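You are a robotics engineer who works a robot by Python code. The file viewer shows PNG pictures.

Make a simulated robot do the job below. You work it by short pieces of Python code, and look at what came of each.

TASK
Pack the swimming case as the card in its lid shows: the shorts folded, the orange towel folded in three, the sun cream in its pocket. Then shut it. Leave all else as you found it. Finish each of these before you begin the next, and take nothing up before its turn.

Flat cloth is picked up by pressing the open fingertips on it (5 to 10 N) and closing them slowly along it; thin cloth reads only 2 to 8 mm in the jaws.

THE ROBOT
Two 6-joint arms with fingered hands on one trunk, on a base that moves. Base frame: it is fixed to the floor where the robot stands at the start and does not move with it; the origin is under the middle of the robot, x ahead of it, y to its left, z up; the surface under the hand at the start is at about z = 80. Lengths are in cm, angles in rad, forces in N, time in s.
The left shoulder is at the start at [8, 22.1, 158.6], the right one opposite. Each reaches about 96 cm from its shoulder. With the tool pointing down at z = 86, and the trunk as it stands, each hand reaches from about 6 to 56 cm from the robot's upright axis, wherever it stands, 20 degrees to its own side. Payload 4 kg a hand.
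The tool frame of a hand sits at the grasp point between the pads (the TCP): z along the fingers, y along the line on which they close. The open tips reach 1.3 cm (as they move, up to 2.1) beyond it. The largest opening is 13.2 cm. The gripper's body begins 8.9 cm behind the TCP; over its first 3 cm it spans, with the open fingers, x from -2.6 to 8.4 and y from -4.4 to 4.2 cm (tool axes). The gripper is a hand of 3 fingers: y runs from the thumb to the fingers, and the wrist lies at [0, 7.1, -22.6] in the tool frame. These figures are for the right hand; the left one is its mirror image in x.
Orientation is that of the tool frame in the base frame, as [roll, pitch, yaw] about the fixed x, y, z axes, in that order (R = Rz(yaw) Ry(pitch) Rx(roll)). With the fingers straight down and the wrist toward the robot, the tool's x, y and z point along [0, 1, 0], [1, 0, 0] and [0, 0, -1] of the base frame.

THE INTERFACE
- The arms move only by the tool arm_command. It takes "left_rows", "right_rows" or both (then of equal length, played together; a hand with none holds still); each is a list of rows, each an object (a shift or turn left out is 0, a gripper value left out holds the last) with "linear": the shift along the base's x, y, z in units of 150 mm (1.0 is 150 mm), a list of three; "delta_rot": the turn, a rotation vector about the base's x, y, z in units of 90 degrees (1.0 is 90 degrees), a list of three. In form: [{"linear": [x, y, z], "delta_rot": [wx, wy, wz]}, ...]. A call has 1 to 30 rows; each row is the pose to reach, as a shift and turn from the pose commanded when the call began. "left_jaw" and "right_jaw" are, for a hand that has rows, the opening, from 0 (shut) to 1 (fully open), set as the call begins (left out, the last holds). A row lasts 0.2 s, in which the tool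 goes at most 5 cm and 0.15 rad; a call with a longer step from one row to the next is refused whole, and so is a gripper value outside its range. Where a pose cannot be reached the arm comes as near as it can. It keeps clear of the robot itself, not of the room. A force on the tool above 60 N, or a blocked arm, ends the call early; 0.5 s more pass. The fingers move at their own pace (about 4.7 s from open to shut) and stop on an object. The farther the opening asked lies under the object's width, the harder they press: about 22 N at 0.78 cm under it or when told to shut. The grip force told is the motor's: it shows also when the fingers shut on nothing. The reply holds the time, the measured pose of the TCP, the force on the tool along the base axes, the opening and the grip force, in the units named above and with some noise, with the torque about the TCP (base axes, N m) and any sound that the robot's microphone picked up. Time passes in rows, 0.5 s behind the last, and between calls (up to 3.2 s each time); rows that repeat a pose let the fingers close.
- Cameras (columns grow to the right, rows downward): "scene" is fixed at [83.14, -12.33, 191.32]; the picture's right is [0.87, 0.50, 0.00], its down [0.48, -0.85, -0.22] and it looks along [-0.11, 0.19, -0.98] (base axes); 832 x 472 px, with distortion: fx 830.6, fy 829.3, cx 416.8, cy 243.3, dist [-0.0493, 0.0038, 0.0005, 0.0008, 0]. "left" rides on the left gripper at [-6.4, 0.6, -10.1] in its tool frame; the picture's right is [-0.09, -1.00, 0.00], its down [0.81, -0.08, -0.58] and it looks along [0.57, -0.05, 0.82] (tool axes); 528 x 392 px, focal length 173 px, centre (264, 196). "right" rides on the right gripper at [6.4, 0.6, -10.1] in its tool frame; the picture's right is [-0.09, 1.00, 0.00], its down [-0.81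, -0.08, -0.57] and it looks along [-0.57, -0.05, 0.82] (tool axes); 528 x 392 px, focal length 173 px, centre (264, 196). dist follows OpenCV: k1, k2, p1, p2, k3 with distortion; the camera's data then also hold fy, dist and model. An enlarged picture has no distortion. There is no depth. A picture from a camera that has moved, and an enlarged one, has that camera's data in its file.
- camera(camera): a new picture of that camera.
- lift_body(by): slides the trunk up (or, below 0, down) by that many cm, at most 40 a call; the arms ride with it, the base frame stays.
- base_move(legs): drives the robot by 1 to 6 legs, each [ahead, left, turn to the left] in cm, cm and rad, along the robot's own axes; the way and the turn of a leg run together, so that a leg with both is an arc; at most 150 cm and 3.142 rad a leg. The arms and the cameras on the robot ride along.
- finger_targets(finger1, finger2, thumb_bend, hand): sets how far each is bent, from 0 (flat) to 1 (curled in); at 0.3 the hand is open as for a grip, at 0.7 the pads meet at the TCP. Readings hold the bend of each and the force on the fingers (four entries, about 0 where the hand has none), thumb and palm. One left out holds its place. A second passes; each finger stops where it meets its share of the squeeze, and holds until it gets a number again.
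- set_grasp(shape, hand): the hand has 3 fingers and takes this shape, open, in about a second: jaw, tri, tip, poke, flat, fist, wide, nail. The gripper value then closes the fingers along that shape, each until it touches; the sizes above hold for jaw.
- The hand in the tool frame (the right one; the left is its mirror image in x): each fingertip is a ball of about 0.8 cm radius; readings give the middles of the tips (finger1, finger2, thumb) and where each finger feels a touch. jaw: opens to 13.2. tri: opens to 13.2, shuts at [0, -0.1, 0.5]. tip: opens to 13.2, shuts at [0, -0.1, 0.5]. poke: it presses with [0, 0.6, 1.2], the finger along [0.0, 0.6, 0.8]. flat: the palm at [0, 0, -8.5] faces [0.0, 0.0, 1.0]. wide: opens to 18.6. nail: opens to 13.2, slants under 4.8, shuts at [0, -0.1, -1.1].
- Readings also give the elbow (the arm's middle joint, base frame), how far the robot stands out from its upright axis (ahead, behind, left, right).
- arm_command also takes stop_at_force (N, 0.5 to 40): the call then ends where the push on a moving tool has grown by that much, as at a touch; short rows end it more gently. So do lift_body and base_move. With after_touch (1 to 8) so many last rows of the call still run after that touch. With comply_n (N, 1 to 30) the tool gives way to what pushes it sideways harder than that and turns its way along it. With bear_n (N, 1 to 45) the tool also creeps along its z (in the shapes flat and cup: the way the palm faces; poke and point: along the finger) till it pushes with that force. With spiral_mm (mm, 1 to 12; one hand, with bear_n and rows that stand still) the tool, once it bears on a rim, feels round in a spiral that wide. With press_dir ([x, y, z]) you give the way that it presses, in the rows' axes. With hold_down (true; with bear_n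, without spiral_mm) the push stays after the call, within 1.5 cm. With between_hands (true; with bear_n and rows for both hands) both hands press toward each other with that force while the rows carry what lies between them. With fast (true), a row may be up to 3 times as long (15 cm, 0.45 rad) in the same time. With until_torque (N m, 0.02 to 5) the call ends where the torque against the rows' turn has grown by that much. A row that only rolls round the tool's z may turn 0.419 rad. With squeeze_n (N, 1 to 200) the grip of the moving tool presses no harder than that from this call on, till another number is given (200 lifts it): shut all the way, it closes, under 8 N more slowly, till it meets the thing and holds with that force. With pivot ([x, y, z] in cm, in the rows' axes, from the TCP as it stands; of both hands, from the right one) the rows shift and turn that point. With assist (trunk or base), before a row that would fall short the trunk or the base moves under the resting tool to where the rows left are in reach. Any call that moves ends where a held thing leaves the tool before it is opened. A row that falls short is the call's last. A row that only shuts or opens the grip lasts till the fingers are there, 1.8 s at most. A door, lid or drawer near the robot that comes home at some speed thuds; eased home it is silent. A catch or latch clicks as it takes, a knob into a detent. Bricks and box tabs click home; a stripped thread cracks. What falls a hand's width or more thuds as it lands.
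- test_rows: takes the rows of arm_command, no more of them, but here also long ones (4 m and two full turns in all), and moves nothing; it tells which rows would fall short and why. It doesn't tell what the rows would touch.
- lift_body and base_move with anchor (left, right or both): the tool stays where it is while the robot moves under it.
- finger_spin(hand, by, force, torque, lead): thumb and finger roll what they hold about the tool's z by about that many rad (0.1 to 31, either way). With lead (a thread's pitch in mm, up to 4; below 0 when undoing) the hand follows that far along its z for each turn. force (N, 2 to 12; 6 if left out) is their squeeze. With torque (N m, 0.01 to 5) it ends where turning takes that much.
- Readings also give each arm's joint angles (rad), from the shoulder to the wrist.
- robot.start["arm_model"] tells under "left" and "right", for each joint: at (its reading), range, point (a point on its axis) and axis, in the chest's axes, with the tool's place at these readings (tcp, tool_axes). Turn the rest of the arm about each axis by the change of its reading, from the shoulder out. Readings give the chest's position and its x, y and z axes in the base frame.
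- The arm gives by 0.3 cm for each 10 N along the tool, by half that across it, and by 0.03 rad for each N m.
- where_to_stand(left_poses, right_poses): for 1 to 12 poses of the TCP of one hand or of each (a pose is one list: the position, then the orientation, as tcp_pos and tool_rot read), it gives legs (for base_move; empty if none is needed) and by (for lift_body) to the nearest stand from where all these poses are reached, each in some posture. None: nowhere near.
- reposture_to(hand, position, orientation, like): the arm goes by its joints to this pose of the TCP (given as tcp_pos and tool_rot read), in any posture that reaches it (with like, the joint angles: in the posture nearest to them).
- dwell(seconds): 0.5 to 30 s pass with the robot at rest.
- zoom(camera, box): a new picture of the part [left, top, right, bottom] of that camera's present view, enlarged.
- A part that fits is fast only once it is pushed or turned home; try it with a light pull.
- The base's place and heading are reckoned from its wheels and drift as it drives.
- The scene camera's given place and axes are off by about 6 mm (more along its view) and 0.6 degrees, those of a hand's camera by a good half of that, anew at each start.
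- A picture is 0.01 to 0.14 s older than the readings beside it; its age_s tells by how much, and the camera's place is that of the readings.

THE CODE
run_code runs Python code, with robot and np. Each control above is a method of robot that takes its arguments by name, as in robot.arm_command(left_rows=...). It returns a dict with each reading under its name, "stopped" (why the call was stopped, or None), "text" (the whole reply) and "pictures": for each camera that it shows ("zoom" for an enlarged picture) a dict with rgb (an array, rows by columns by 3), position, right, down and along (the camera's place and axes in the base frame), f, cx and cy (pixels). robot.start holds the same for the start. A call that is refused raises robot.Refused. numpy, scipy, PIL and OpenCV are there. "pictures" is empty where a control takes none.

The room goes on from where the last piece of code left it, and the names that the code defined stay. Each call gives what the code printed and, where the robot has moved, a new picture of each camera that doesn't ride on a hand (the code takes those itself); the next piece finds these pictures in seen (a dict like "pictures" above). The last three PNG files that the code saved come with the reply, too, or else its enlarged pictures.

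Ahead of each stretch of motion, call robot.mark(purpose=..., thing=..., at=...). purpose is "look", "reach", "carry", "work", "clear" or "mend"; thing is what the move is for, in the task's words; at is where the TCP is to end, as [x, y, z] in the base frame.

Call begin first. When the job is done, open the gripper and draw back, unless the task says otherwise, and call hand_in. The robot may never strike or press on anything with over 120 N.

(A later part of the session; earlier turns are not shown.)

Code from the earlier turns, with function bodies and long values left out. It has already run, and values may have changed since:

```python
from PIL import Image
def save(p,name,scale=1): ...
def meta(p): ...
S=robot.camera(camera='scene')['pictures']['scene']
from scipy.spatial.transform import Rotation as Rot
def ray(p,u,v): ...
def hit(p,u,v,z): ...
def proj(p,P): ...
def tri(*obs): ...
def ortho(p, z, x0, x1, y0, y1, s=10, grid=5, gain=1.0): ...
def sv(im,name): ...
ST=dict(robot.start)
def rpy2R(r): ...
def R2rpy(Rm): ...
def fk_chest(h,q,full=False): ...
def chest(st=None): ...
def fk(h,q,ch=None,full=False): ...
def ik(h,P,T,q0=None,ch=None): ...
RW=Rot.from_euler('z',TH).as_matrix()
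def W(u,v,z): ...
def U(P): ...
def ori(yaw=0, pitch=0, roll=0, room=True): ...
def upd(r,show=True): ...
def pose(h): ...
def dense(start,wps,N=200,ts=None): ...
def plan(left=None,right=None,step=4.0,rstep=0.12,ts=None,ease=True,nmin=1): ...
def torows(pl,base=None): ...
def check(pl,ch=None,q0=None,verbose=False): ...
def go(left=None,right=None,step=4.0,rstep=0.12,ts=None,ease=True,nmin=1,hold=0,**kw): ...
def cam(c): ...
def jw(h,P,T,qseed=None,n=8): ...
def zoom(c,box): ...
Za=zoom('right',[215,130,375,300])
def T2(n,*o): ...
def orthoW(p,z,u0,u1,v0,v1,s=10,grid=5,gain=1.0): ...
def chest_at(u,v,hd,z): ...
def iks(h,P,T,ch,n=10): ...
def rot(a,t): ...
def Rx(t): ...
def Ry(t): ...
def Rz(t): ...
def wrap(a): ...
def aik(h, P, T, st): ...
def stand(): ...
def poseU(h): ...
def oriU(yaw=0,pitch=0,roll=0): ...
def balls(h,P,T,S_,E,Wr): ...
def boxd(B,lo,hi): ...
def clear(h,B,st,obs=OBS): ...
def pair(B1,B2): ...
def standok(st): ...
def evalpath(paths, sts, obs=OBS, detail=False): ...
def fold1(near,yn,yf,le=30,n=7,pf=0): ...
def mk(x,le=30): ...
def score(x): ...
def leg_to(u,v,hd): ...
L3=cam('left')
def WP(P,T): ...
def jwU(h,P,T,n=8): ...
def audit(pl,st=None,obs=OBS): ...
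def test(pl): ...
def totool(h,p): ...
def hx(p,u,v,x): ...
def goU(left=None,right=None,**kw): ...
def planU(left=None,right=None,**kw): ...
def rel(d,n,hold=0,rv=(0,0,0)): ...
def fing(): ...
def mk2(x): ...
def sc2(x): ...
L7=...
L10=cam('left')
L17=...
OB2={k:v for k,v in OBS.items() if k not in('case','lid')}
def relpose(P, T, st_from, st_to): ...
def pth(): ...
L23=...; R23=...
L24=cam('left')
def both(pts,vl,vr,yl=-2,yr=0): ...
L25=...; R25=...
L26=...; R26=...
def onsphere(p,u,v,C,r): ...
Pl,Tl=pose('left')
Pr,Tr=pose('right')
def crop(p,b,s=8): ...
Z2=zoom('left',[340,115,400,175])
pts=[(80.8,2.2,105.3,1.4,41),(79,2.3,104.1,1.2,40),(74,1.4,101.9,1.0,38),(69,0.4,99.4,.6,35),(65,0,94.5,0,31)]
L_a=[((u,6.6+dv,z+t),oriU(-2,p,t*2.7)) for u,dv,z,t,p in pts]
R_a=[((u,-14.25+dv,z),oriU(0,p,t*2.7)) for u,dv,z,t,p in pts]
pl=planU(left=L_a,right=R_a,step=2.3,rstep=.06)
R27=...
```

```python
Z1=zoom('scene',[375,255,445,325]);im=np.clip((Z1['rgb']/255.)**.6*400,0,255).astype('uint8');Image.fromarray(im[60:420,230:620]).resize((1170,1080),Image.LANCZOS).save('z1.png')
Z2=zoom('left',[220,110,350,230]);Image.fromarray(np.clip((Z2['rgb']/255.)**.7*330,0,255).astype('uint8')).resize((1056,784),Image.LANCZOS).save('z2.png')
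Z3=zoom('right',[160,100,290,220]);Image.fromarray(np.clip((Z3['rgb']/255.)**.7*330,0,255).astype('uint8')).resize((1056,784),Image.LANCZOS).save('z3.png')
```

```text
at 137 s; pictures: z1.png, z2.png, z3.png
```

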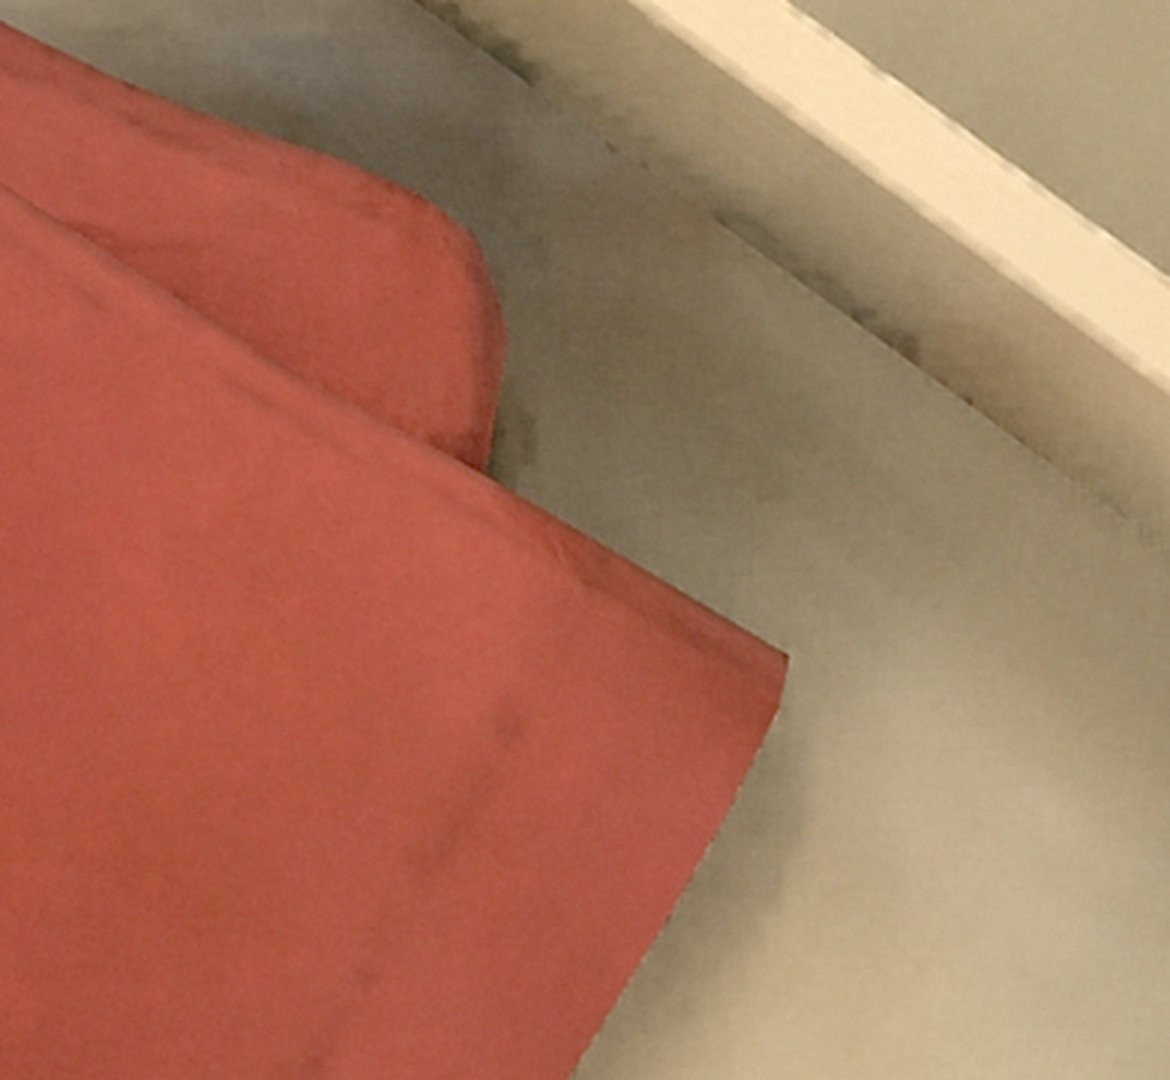

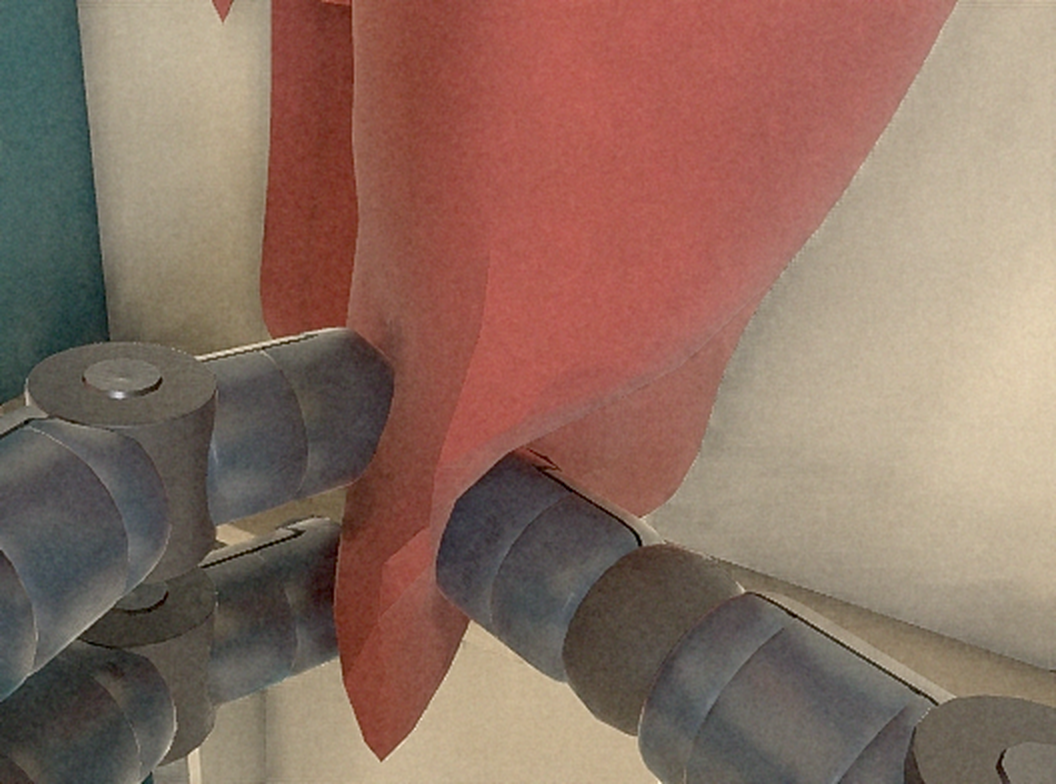

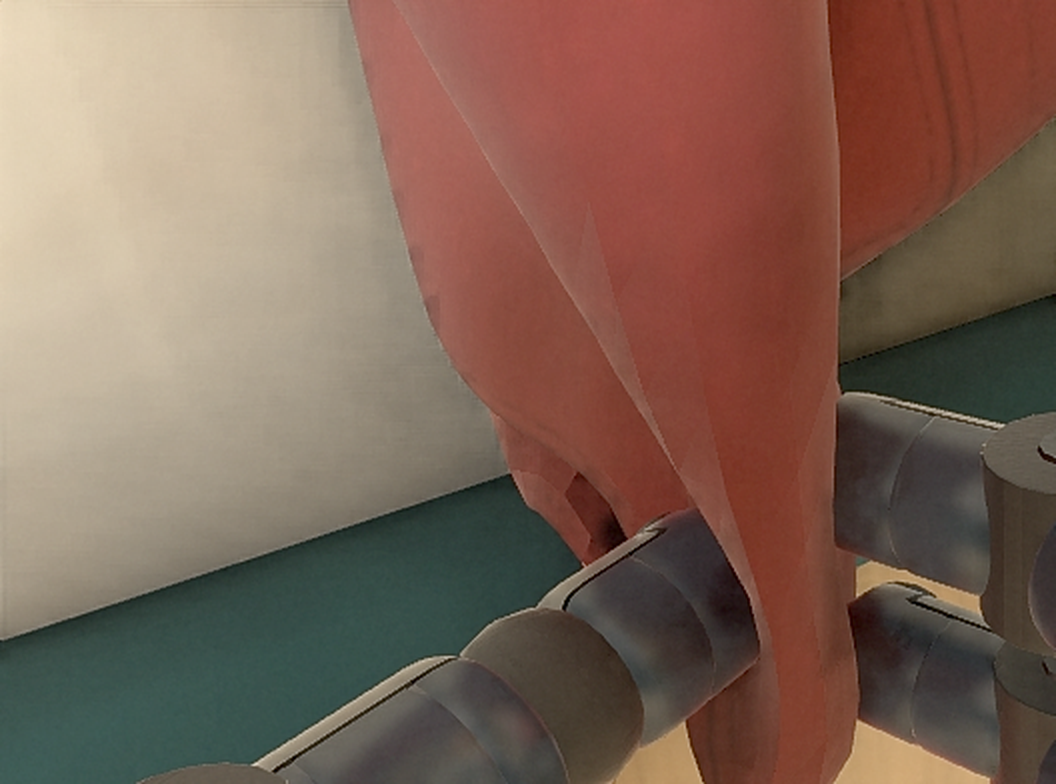

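```python
T2('R rim inner',(R27,56,267.5),(R25,26,283));T2('R floor',(R27,78.5,215),(R25,51,229))
for z in(87.2,87.6): print('rim',U(hit(R27,56,267.5,z)).round(1),U(hit(R27,51,279,z)).round(1),'hinge',U(hit(R27,350,156,z)).round(1))
for z in(80.6,81.2): print('floor',U(hit(R27,78.5,215,z)).round(1),U(hit(R27,313,143,z)).round(1),U(hit(L25,462,247,z)).round(1))
print([U(hit(L25,*p,87.5)).round(1) for p in[(528,252),(470,291),(425,325)]])
```

```text
R rim inner [ 48.7 -19.3  86.6] [0.0, 0.0]
R floor [ 58.3 -10.   98.9] [0.11, 0.11]
rim [ 49.2 -18.9  87.2] [ 48.3 -19.8  87.2] hinge [ 85.2 -20.   87.2]
rim [ 49.4 -18.6  87.6] [ 48.6 -19.5  87.6] hinge [ 84.6 -19.7  87.6]
floor [ 49.6 -18.1  80.6] [ 83.5 -18.9  80.6] [49.  14.3 80.6]
floor [ 49.9 -17.9  81.2] [ 82.9 -18.6  81.2] [49.3 13.9 81.2]
[array([49.9,  8.6, 87.5]), array([50. , 13.7, 87.5]), array([49.7, 20.5, 87.5])]
at 137 s; pictures: none, as the robot has not moved
```

```python
L_a=[((60,6.8,89.5),oriU(-2,23)),((56.8,6.9,86),oriU(-2,16)),((55.9,6.9,84.2),oriU(-2,12))];R_a=[((60.3,-14.05,89.5),oriU(0,23)),((57.3,-13.95,86),oriU(0,16)),((56.4,-13.95,84.2),oriU(0,12))]
pl=planU(left=L_a,right=R_a,step=1.5,rstep=.05);audit(pl,obs=OB2)
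if test(pl):
    robot.mark(purpose='carry',thing='shorts',at=W(56.4,-13.95,84.2).round(1).tolist())
    goU(left=L_a,right=R_a,step=1.5,rstep=.05)
    L28=cam('left');R28=cam('right');save(R28,'r.png',2);save(L28,'l.png',2)
    S28=cam('scene');sv(orthoW(S28,82,40,90,-25,38,s=16,gain=1.8),'b.png')
```

```text
rows 11 joint margin 0.27 {'lcaseF': 1.8, 'ldiv': 4.6, 'rcaseR': 2.9, 'rcaseF': 2.2, 'pair': 3.4}
in reach
t=142.9 stopped=None
 left uvz=[55.93  6.87 84.27] F=[0.2, -1.1, 1.3] w=1.24 gf=22.4 q=[-0.47 -0.22  0.    1.5   0.19 -1.74  0.41]
 right uvz=[ 56.34 -13.96  84.25] F=[0.1, 1.5, 1.0] w=0.84 gf=22.2 q=[-0.43 -0.23  0.    1.51  0.21 -1.73  0.43]
 left_touch: [-, -, [0.02, -5.56, -4.38]]
 left joints allow a turn about the tool's z of: [3.491, -2.269]
 right joints allow a turn about the tool's z of: [2.269, -3.491]
at 143 s; pictures: scene, r.png, l.png, b.png
```

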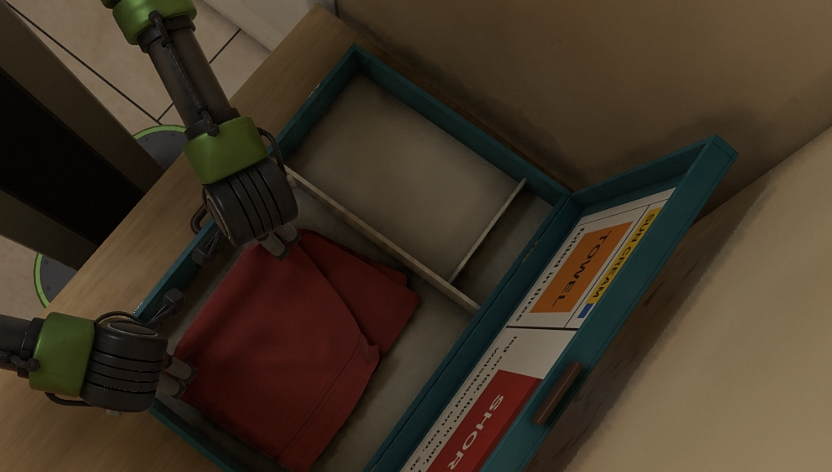

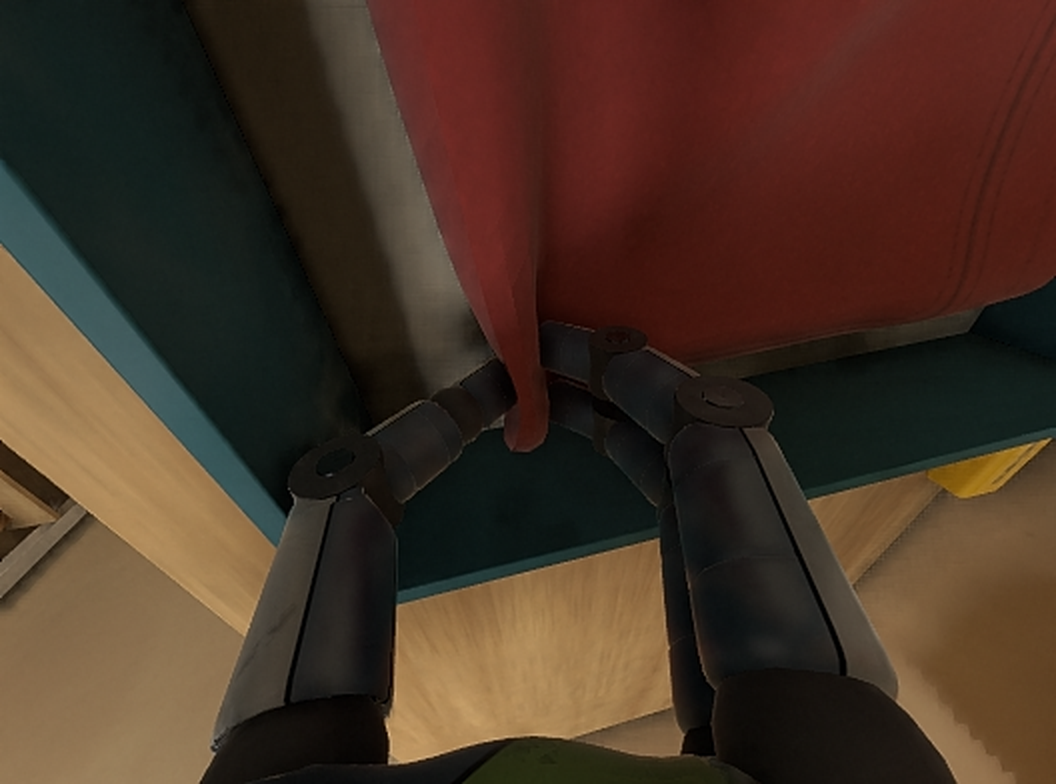

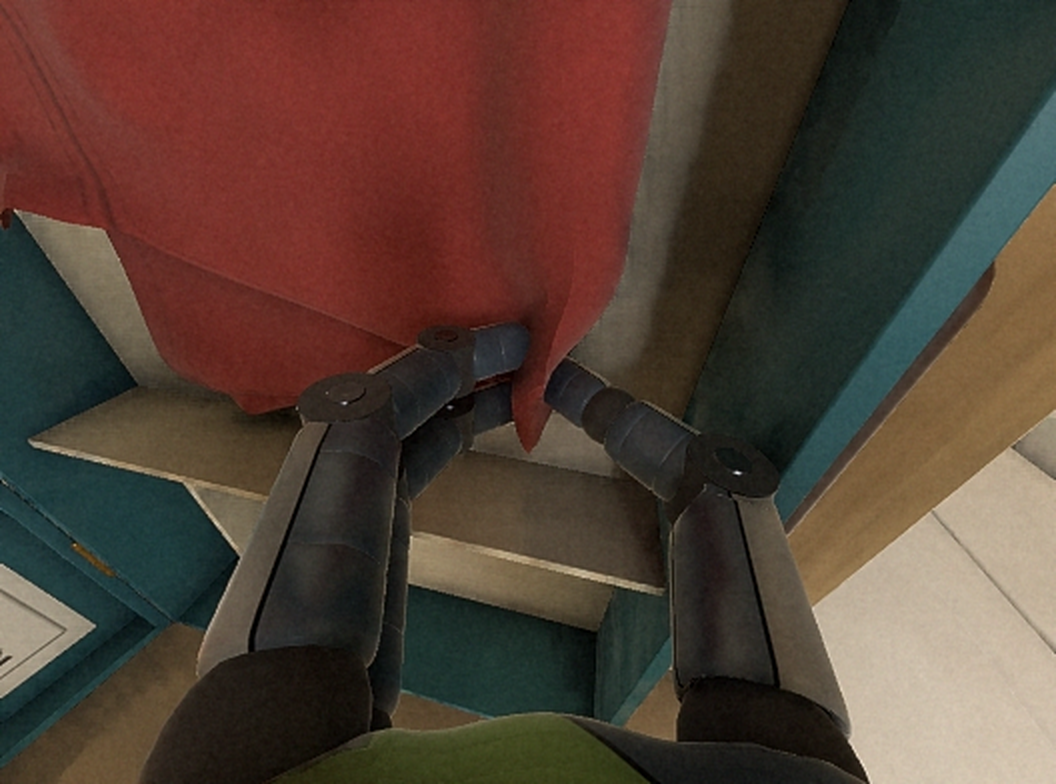

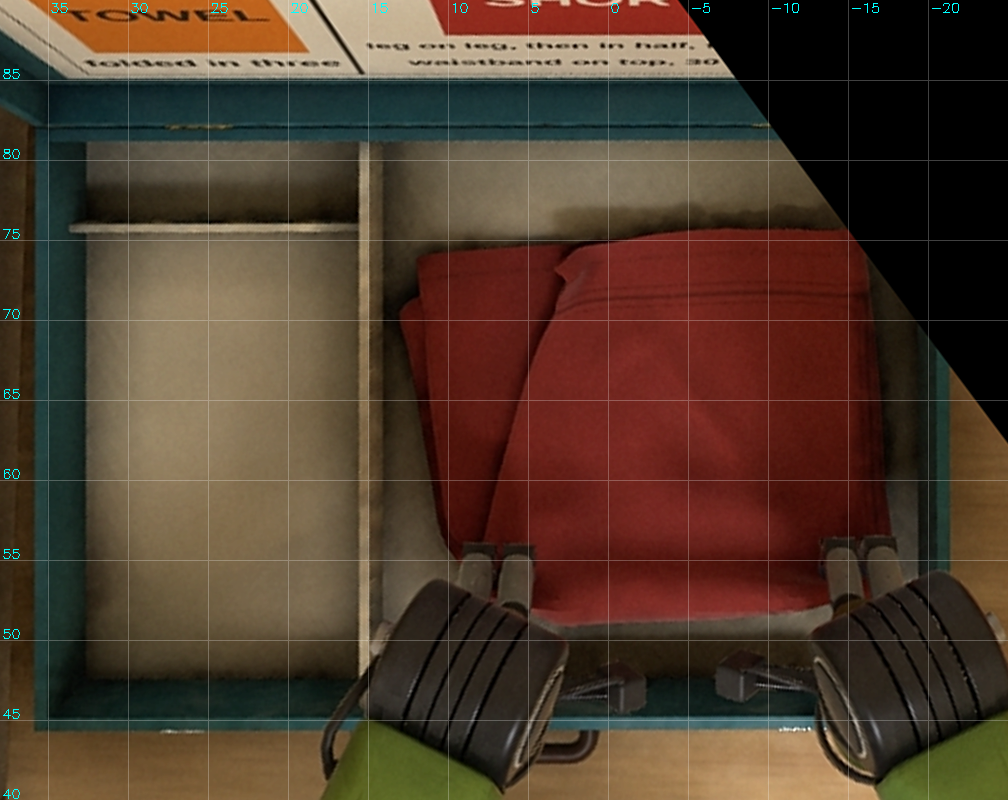

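```python
steps=[(.4,.2,12),(.7,.4,11),(.8,.6,10),(.8,1.0,9),(.4,2.2,8),(-.6,3.8,8),(-1.4,6.2,10),(-1.6,9,15),(-1.2,12,22),(-.6,14.5,28),(0,15.5,31)]
pl={}
for h,y in(('left',-2),('right',0)):
    P,_=poseU(h);pl[h]=(np.array([RW@(P+[du,0,dz]) for du,dz,p in steps]),Rot.from_matrix(np.array([ori(y,p) for du,dz,p in steps])))
audit(pl,obs=OB2)
if test(pl):
    robot.mark(purpose='clear',thing='shorts',at=pl['right'][0][-1].round(1).tolist())
    upd(robot.arm_command(**torows(pl),left_jaw=.24,right_jaw=.24))
    L29=cam('left');R29=cam('right');save(R29,'r.png',2);save(L29,'l.png',2)
    S29=cam('scene');sv(orthoW(S29,82,40,90,-25,38,s=16,gain=1.8),'b.png')
```

```text
rows 11 joint margin 0.07 {'lcaseF': 2.3, 'ldiv': 4.6, 'rcaseR': 2.9, 'rcaseF': 2.6, 'pair': 3.4}
in reach
t=146.8 stopped=None
 left uvz=[55.87  6.86 99.71] F=[0.5, -0.5, 0.3] w=3.23 gf=0.0 q=[-0.63 -0.48  0.    2.14  0.07 -1.8   0.6 ]
 right uvz=[ 56.3  -13.96  99.67] F=[-0.4, 1.0, 0.7] w=3.23 gf=0.1 q=[-0.6  -0.48  0.    2.14  0.09 -1.78  0.63]
 left joints allow a turn about the tool's z of: [3.84, -1.92]
 right joints allow a turn about the tool's z of: [1.92, -3.84]
at 147 s; pictures: scene, r.png, l.png, b.png
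```

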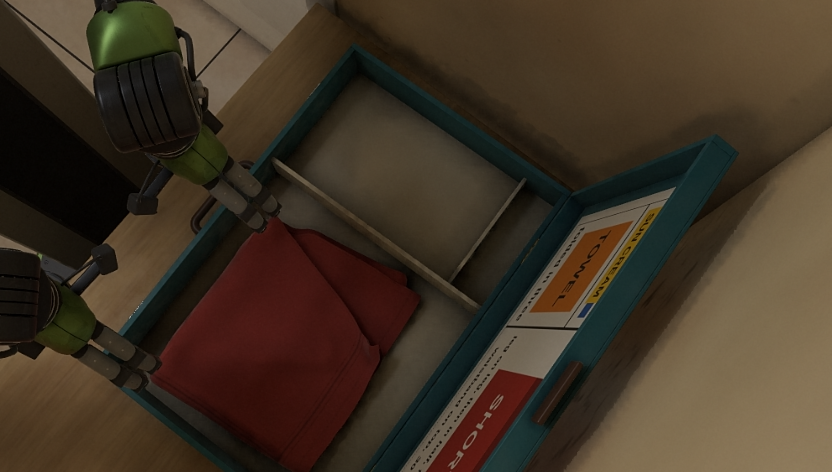

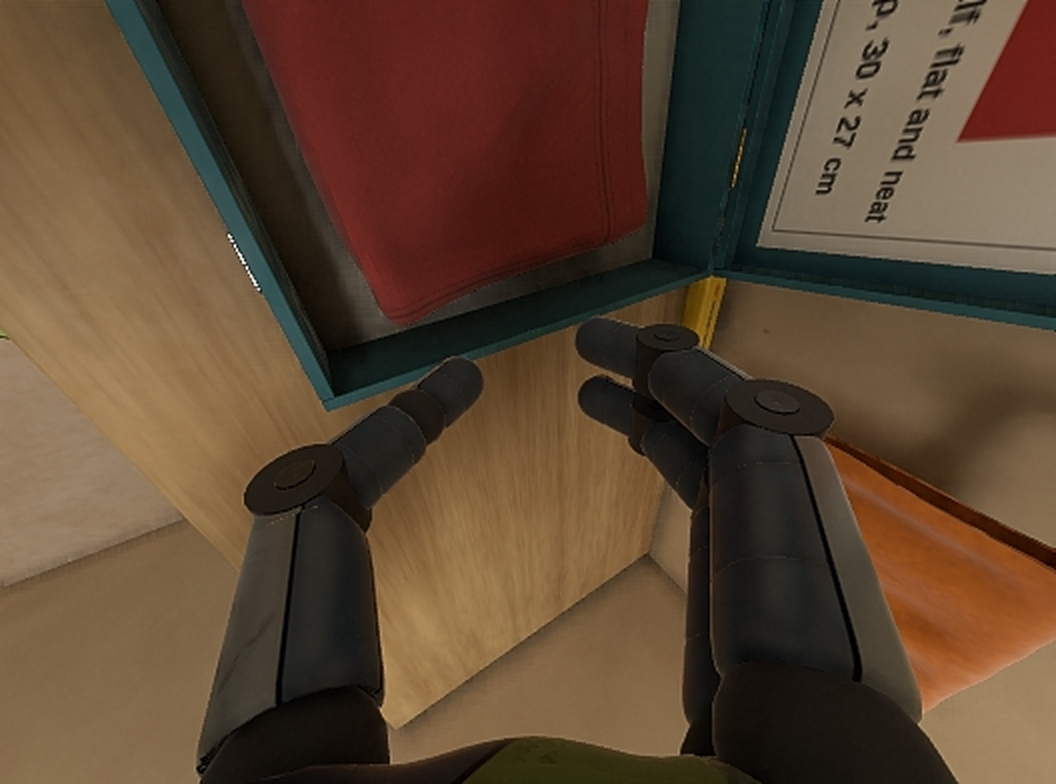

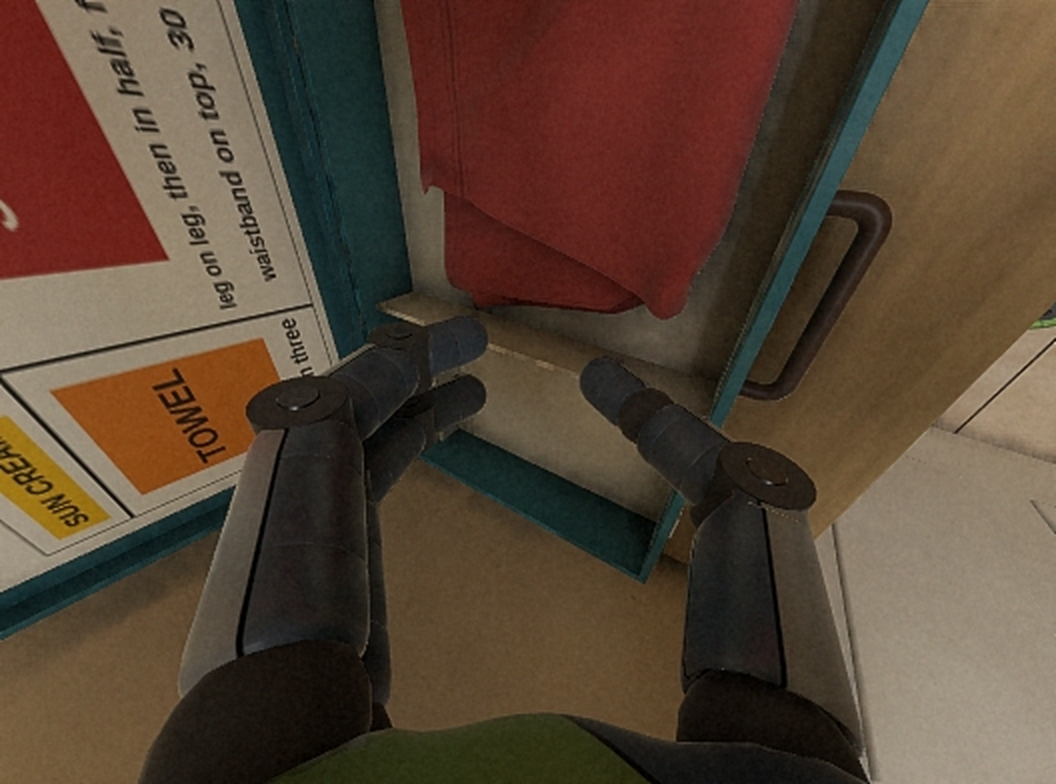

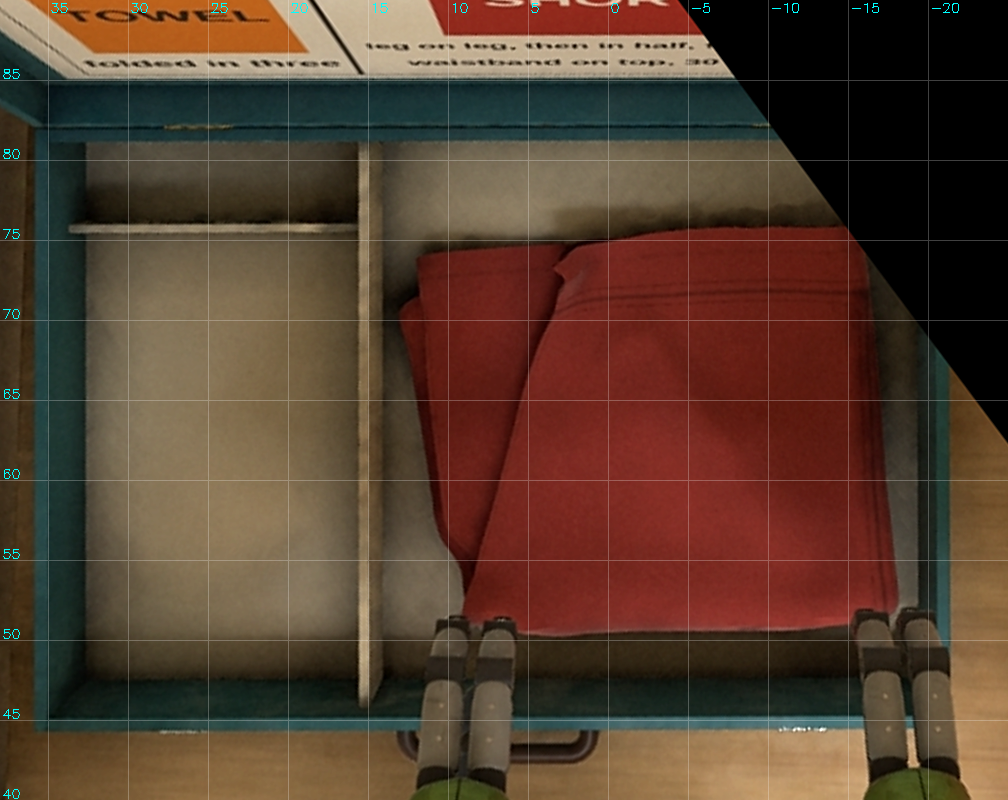

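```python
def bright(p,name,g=.65,k=320,s=2):
    im=Image.fromarray(np.clip((p['rgb']/255.)**g*k,0,255).astype('uint8'));im.resize((int(im.width*s),int(im.height*s)),Image.LANCZOS).save(name)
Zl=zoom('left',[200,70,380,190]);bright(Zl,'z1.png');Zr=zoom('right',[150,60,340,190]);bright(Zr,'z2.png');Zs=zoom('scene',[130,190,440,472]);bright(Zs,'z3.png',s=1.6)
```

```text
at 147 s; pictures: z1.png, z2.png, z3.png
```

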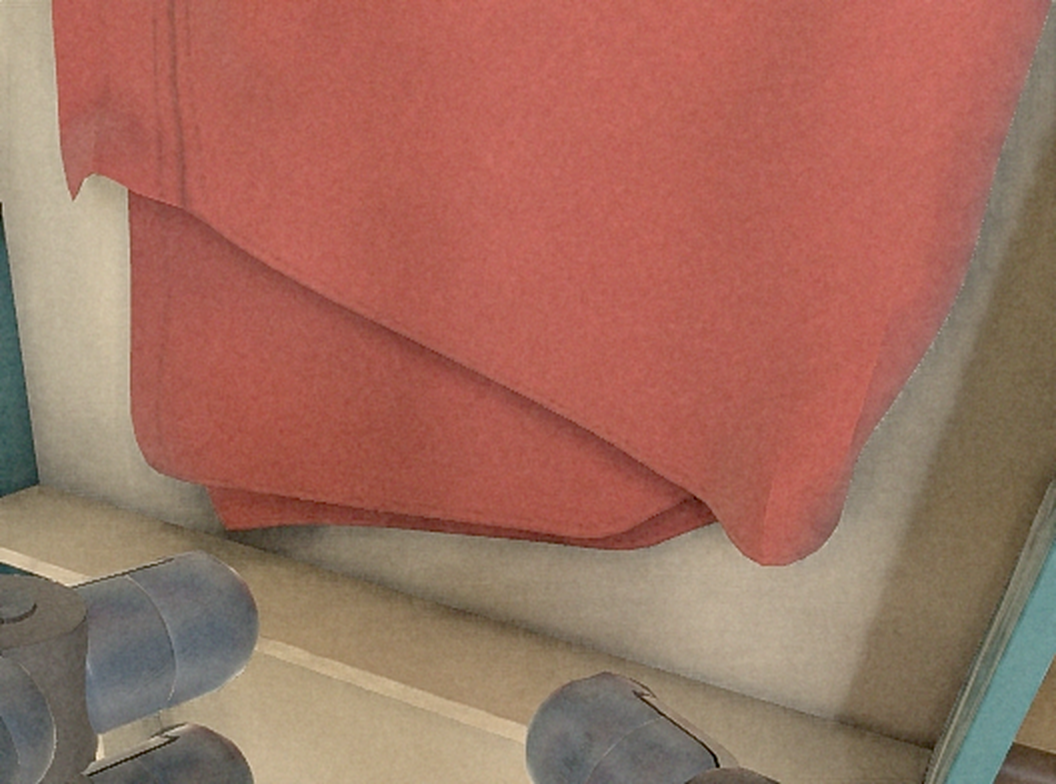

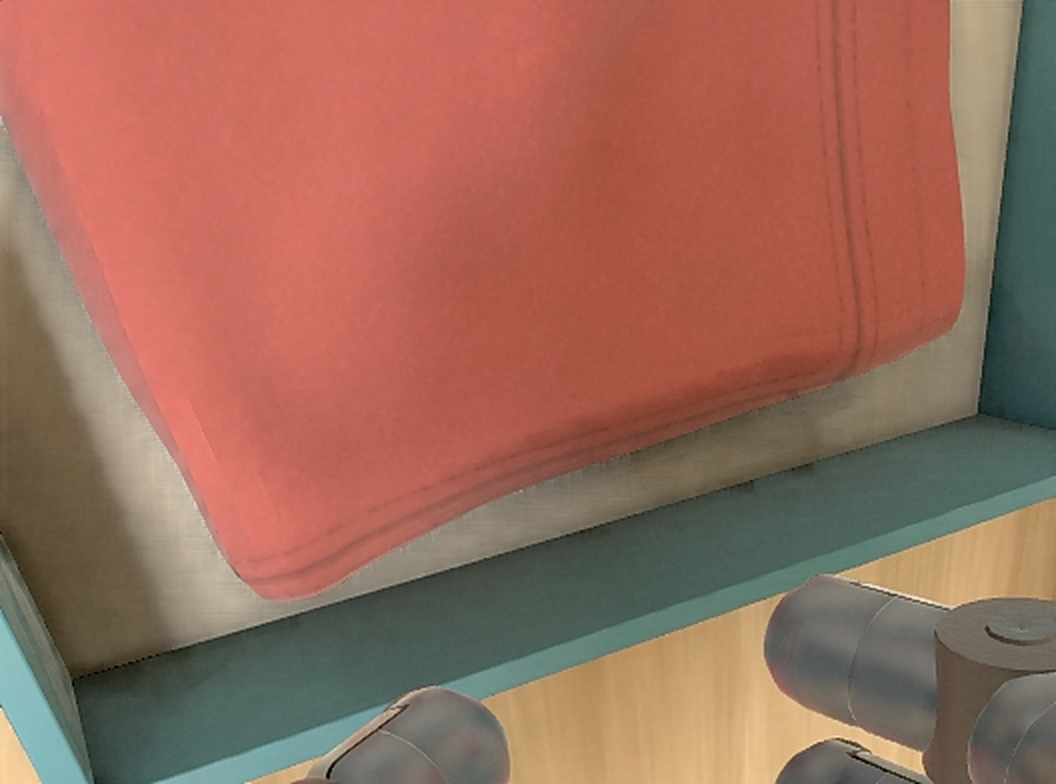

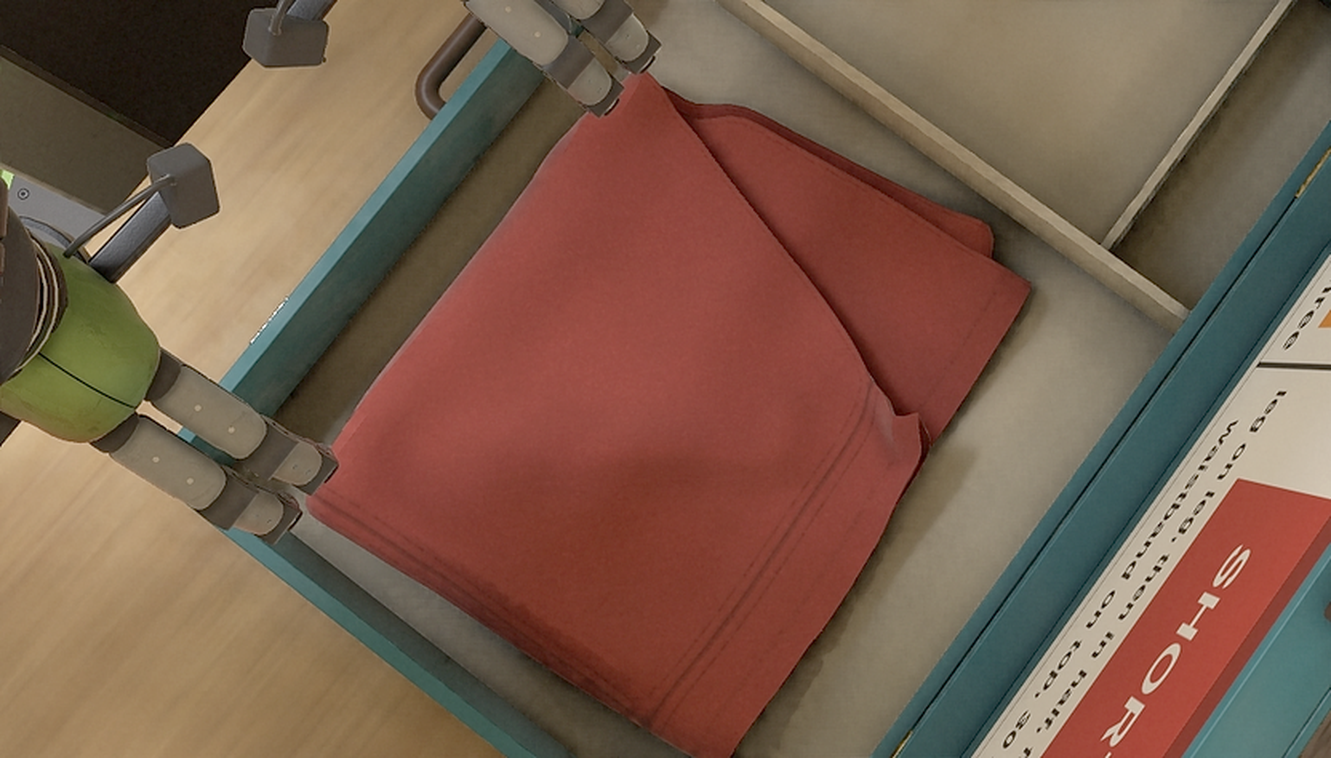

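```python
def shifted(p,d): q=dict(p);q['position']=np.array(p['position'])+RW@np.array(d,float);return q
T2('pocket junction',(L29,243,172.5),(S29,451,282))
print('scene FR outer',U(hit(S29,93,365.5,87.3)).round(1),'R',U(hit(R29,163,206,87.3)).round(1))
print('scene FL outer',U(hit(S29,354,43,87.3)).round(1),'L',U(hit(L29,323,292,87.3)).round(1))
print('scene BL',U(hit(S29,572,193,87.3)).round(1),'L',U(hit(L29,211,228,87.3)).round(1))
Zs2=shifted(Zs,(2.0,.6,0))
T2('left end',(Zl,382,280),(Zs2,403,47));T2('right end',(Zr,135,299),(Zs2,193,314));T2('waist corner',(Zl,37,100),(Zs2,573,258));T2('hem corner',(Zl,78,236),(Zs2,644,180));T2('waist centre',(Zr,430,188),(Zs2,404,455))
```

```text
pocket junction [74.8 18.3 78.1] [2.06, 2.06]
scene FR outer [ 46.6 -20.3  87.3] R [ 48.7 -19.6  87.3]
scene FL outer [46.4 34.  87.3] L [48.2 34.3 87.3]
scene BL [82.2 33.9 87.3] L [77.7 33.8 87.3]
left end [54.4  9.3 84.3] [0.08, 0.08]
right end [ 54.7 -16.8  84.1] [0.11, 0.11]
waist corner [75.5  4.  84.3] [0.09, 0.09]
hem corner [76.  12.7 81.2] [0.2, 0.2]
waist centre [ 74.2 -15.2  84. ] [0.2, 0.2]
at 147 s; pictures: none, as the robot has not moved
```

```python
T2('front LL',(L17,459,136),(Za,214,143),(R26,270.5,251));T2('front LL',(L17,459,136),(R26,270.5,251));T2('back LL',(R26,282,244),(Za,222,140))
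T2('front LR',(L3,295,248),(L7,367,204));T2('back LR',(L3,281,246),(L10,430,291));T2('front LR',(L10,424,300),(L7,367,204))
T2('top L',(L23,140,64),(Za,387,186));T2('top R',(R23,361,178.5),(Za,349,333),(L3,185,317))
T2('post L front corner',(L23,160,138),(Za,412,86));T2('post L',(L23,148,111),(Za,403,130))
Zt=zoom('right',[390,180,528,380]);bright(Zt,'z1.png');bright(R26,'r.png');bright(L10,'l.png')
```

```text
front LL [ 87.1 -33.9  97.8] [0.39, 0.15, 0.28]
front LL [ 87.1 -34.   97.8] [0.33, 0.33]
back LL [ 90.1 -34.8  97.3] [0.07, 0.07]
front LR [ 85.2 -56.8  97.7] [0.16, 0.16]
back LR [ 89.2 -57.9  97.9] [0.37, 0.37]
front LR [ 86.6 -56.8  98.1] [1.32, 1.32]
top L [ 86.5 -34.2 118. ] [0.03, 0.03]
top R [ 86.6 -57.6 117.7] [0.68, 0.24, 0.53]
post L front corner [ 90.8 -24.7 117.9] [0.26, 0.26]
post L [ 89.5 -29.  118.3] [0.01, 0.01]
at 147 s; pictures: z1.png, r.png, l.png
```

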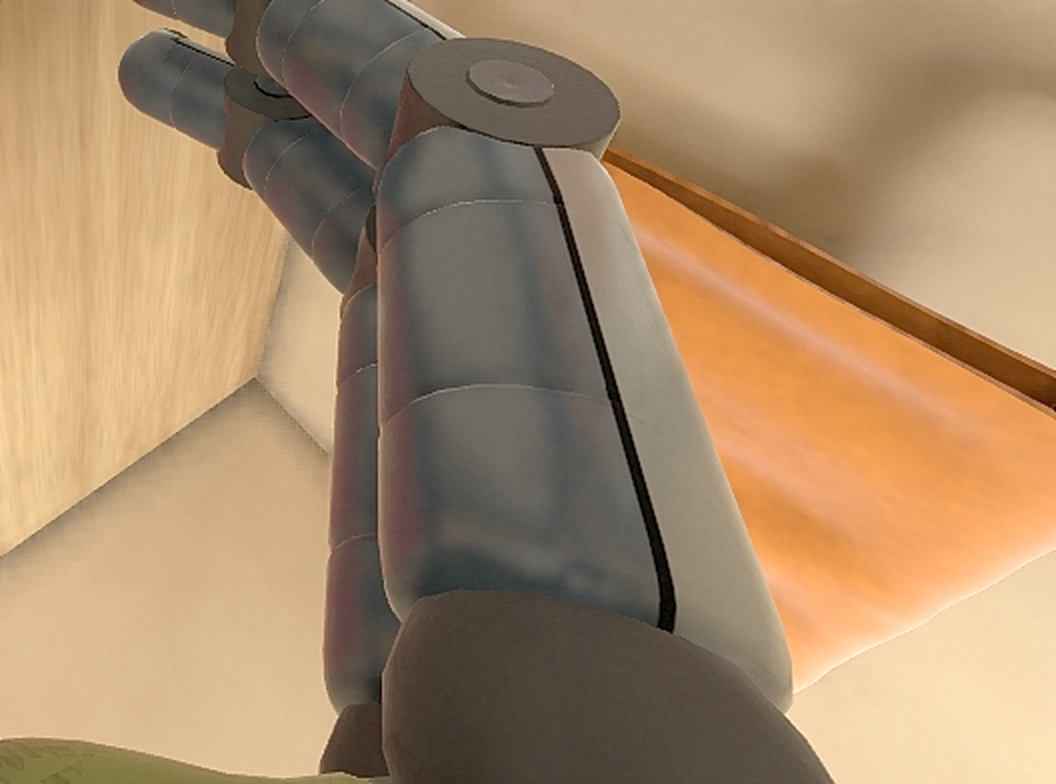

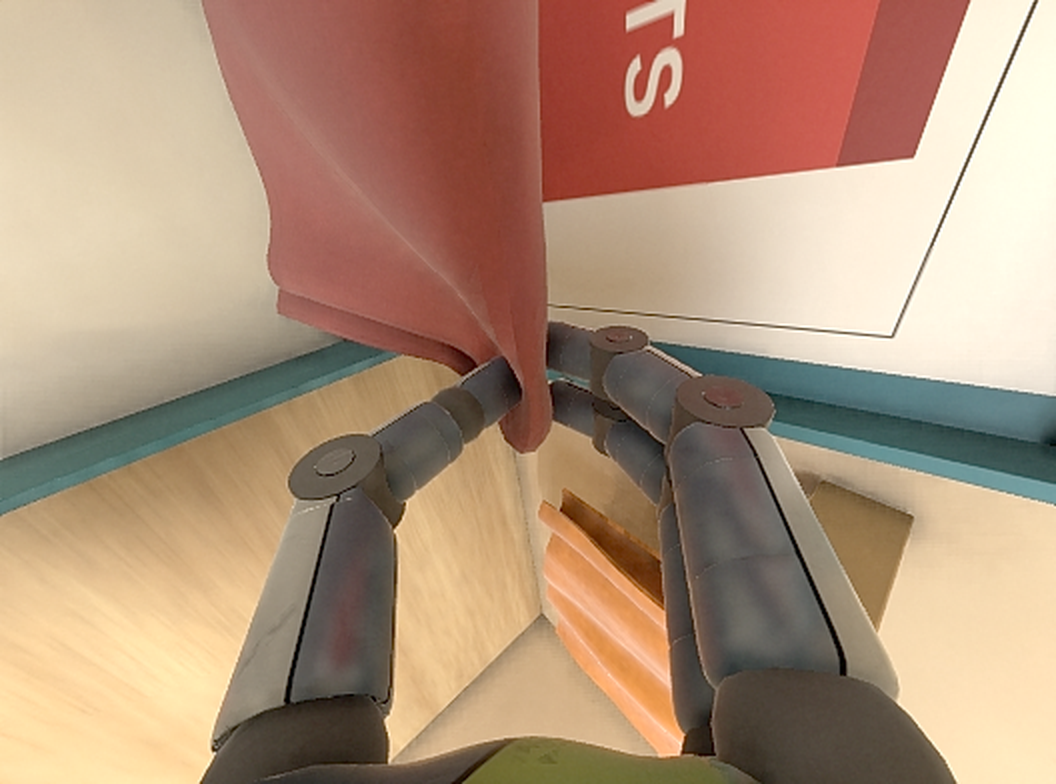

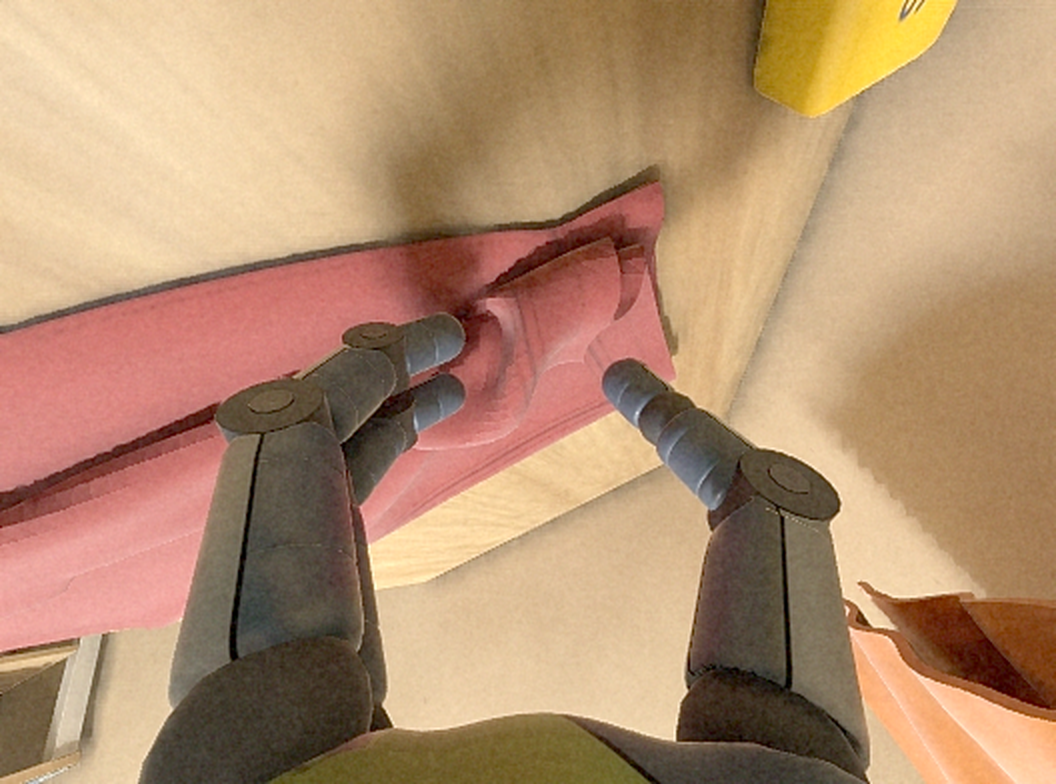

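```python
def side(h,a,e,phi,thumb=True):
    s=1 if h=='left' else -1;a,e=np.radians([a,e])
    z=np.array([np.cos(e)*np.cos(a),-s*np.cos(e)*np.sin(a),-np.sin(e)]);n=np.array([np.sin(a),s*np.cos(a),0]);y=-n if thumb else n
    return Ry(np.radians(phi))@np.stack([np.cross(y,z),y,z],1)
OB3=dict(OB2);OB3.pop('towel');OB3['post']=((85,-29,115.5),(95,-24,120.5));OB3['post2']=((84,-68,115.5),(95,-63,120.5));OB3['rail']=((86,-66,115.5),(90,-26,119));OB3['cream']=((89.5,-34,80),(95,-18,84))
def g1(a,e,th,ph,u0,u1,z):
    pts=[(86.5,99.5,0,u0),(78,107,ph*.15,u0),(66,119,ph*.3,u0),(66-(u0-u1),119,ph*.3,u1),(33,117.5,ph*.4,u1),(46,106,ph*.6,u1),(60,94,ph*.8,u1),(49,84,ph,u1)]
    pp={h:[(np.array([u,v,zz]),side(h,a,e,p,th)) for u,zz,p,_ in pts] for h,v in(('left',-36),('right',-56))}
    return pp,[(p[3],-46,0,z) for p in pts]
for th in(True,False):
  for a,e in[(45,10),(50,30),(55,45)]:
    for z in(158.5,148,138):
        pp,sts=g1(a,e,th,55,22,-4,z);jm,cl,br=evalpath(pp,sts,OB3,detail=True)
        print(th,a,e,z,round(jm,2),{k:float(round(v,1)) for k,v in cl.items() if v<3},[None if b is None else (b[4],b[5],b[6]) for b in br['left']] if jm>-.15 else '')
```

```text
True 45 10 158.5 -0.16 {'lbody': 3.0} 
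True 45 10 148 -0.17 {} 
True 45 10 138 -0.39 {} 
True 50 30 158.5 0.04 {} [(0.3, -0.2, -2.25), (0.09, -0.64, -2.02), (0.05, -1.17, -1.94), (0.05, -1.17, -1.94), (0.03, -1.19, -1.92), (0.08, -1.21, -1.96), (0.1, -0.95, -2.0), (0.11, -0.89, -2.0)]
True 50 30 148 -0.2 {} 
True 50 30 138 -0.32 {} 
True 55 45 158.5 -0.25 {'rpost2': 2.8} 
True 55 45 148 -0.13 {'rpost2': 2.8} [(0.02, -0.81, -2.17), (0.01, -1.26, -2.14), (0.0, -1.91, -2.11), (0.0, -1.91, -2.11), (-0.0, -1.99, -2.08), (0.05, -1.75, -2.11), (0.06, -1.41, -2.15), (0.07, -1.39, -2.15)]
True 55 45 138 -0.48 {'rpost2': 2.8} 
False 45 10 158.5 -0.65 {'lcaseR': 2.9, 'lcaseF': 2.9, 'lbody': 0.8, 'rbody': 0.8} 
False 45 10 148 0.03 {'lcaseR': 2.9, 'lcaseF': 2.9} [(1.42, -1.66, -0.07), (1.45, -1.76, 0.4), (1.59, -1.89, 0.96), (1.59, -1.89, 0.96), (1.63, -1.98, 1.0), (1.48, -1.85, 0.91), (1.37, -1.74, 0.63), (1.32, -1.75, 0.61)]
False 45 10 138 -0.07 {'lcaseR': 2.9, 'lcaseF': 2.9} [(1.45, -1.7, 0.24), (1.51, -1.79, 0.69), (1.71, -1.86, 1.33), (1.71, -1.86, 1.33), (1.79, -1.93, 1.42), (1.57, -1.87, 1.22), (1.44, -1.79, 0.96), (1.4, -1.83, 0.97)]
False 50 30 158.5 -1.01 {'llid2': 2.1} 
False 50 30 148 -0.22 {'llid2': 2.1} 
False 50 30 138 -0.1 {'llid2': 2.1} [(1.25, -1.89, 0.57), (1.41, -2.03, 1.03), (1.78, -2.07, 1.74), (1.78, -2.07, 1.74), (1.88, -2.09, 1.88), (1.59, -2.11, 1.52), (1.33, -2.02, 1.07), (1.31, -2.05, 1.1)]
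False 55 45 158.5 -1.41 {'llid2': 1.8, 'llid3': 0.1, 'lpost': -0.1, 'lrail': 1.5, 'rpost2': -0.7, 'rrail': 1.5} 
False 55 45 148 -0.66 {'llid2': 1.8, 'llid3': 0.1, 'lpost': -0.1, 'lrail': 1.5, 'rpost2': -0.7, 'rrail': 1.5} 
False 55 45 138 -0.28 {'llid2': 1.8, 'llid3': 0.1, 'lpost': -0.1, 'lrail': 1.5, 'rpost2': -0.7, 'rrail': 1.5}
at 147 s; pictures: none, as the robot has not moved
```

```python
for a,e,u0,u1,z in[(50,35,26,-6,158.5),(50,35,22,-8,154),(48,38,26,-8,158.5)]:
    pp,sts=g1(a,e,True,55,u0,u1,z);jm,cl,br=evalpath(pp,sts,OB3,detail=True)
    print(a,e,u0,u1,z,round(jm,2),{k:float(round(v,1)) for k,v in cl.items() if v<4});print(np.array([b if b else [0]*7 for b in br['left']]))
print(side('left',50,35,0).round(2),side('left',50,35,55).round(2),ST['left_joint angles'],ST['right_joint angles'])
```

```text
50 35 26 -6 158.5 0.04 {}
[[-0.06 -0.05  0.    1.49  0.03 -0.32 -2.03]
 [-0.08 -0.25  0.    1.96  0.   -0.74 -1.98]
 [-0.12 -0.44  0.    2.52 -0.02 -1.25 -1.94]
 [-0.12 -0.44  0.    2.52 -0.02 -1.25 -1.94]
 [-0.11 -0.42  0.    2.5  -0.01 -1.34 -1.94]
 [-0.06 -0.03  0.    1.87  0.04 -1.3  -1.98]
 [-0.04  0.54  0.    0.75  0.07 -0.94 -2.03]
 [-0.05  0.48  0.    0.53  0.08 -0.85 -2.03]]
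50 35 22 -8 154 0.01 {}
[[-0.06  0.03  0.    1.53  0.04 -0.44 -2.03]
 [-0.07 -0.13  0.    1.99  0.01 -0.88 -2.  ]
 [-0.1  -0.24  0.    2.53 -0.   -1.46 -1.96]
 [-0.1  -0.24  0.    2.53 -0.   -1.46 -1.96]
 [-0.1  -0.28  0.    2.55 -0.   -1.53 -1.95]
 [-0.06  0.04  0.    1.92  0.04 -1.42 -1.98]
 [-0.04  0.57  0.    0.85  0.06 -1.07 -2.02]
 [-0.05  0.43  0.    0.77  0.07 -1.04 -2.02]]
48 38 26 -8 158.5 -0.28 {}
[[-0.1  -0.05  0.    1.51 -0.18 -0.39 -1.84]
 [-0.12 -0.24  0.    1.98 -0.1  -0.81 -1.9 ]
 [-0.17 -0.41  0.    2.53 -0.11 -1.33 -1.9 ]
 [-0.17 -0.41  0.    2.53 -0.11 -1.33 -1.9 ]
 [-0.15 -0.33  0.    2.46 -0.08 -1.44 -1.92]
 [-0.09  0.04  0.    1.81 -0.02 -1.35 -1.96]
 [-0.06  0.7   0.    0.49  0.   -0.87 -1.99]
 [ 0.    0.    0.    0.    0.    0.    0.  ]]
[[ 0.37 -0.77  0.53]
 [-0.44 -0.64 -0.63]
 [ 0.82  0.   -0.57]] [[ 0.88 -0.44 -0.17]
 [-0.44 -0.64 -0.63]
 [ 0.17  0.63 -0.76]] [-0.63, -0.476, 0.0, 2.136, 0.073, -1.798, 0.597] [-0.6, -0.485, 0.0, 2.14, 0.093, -1.784, 0.627]
at 147 s; pictures: none, as the robot has not moved
```

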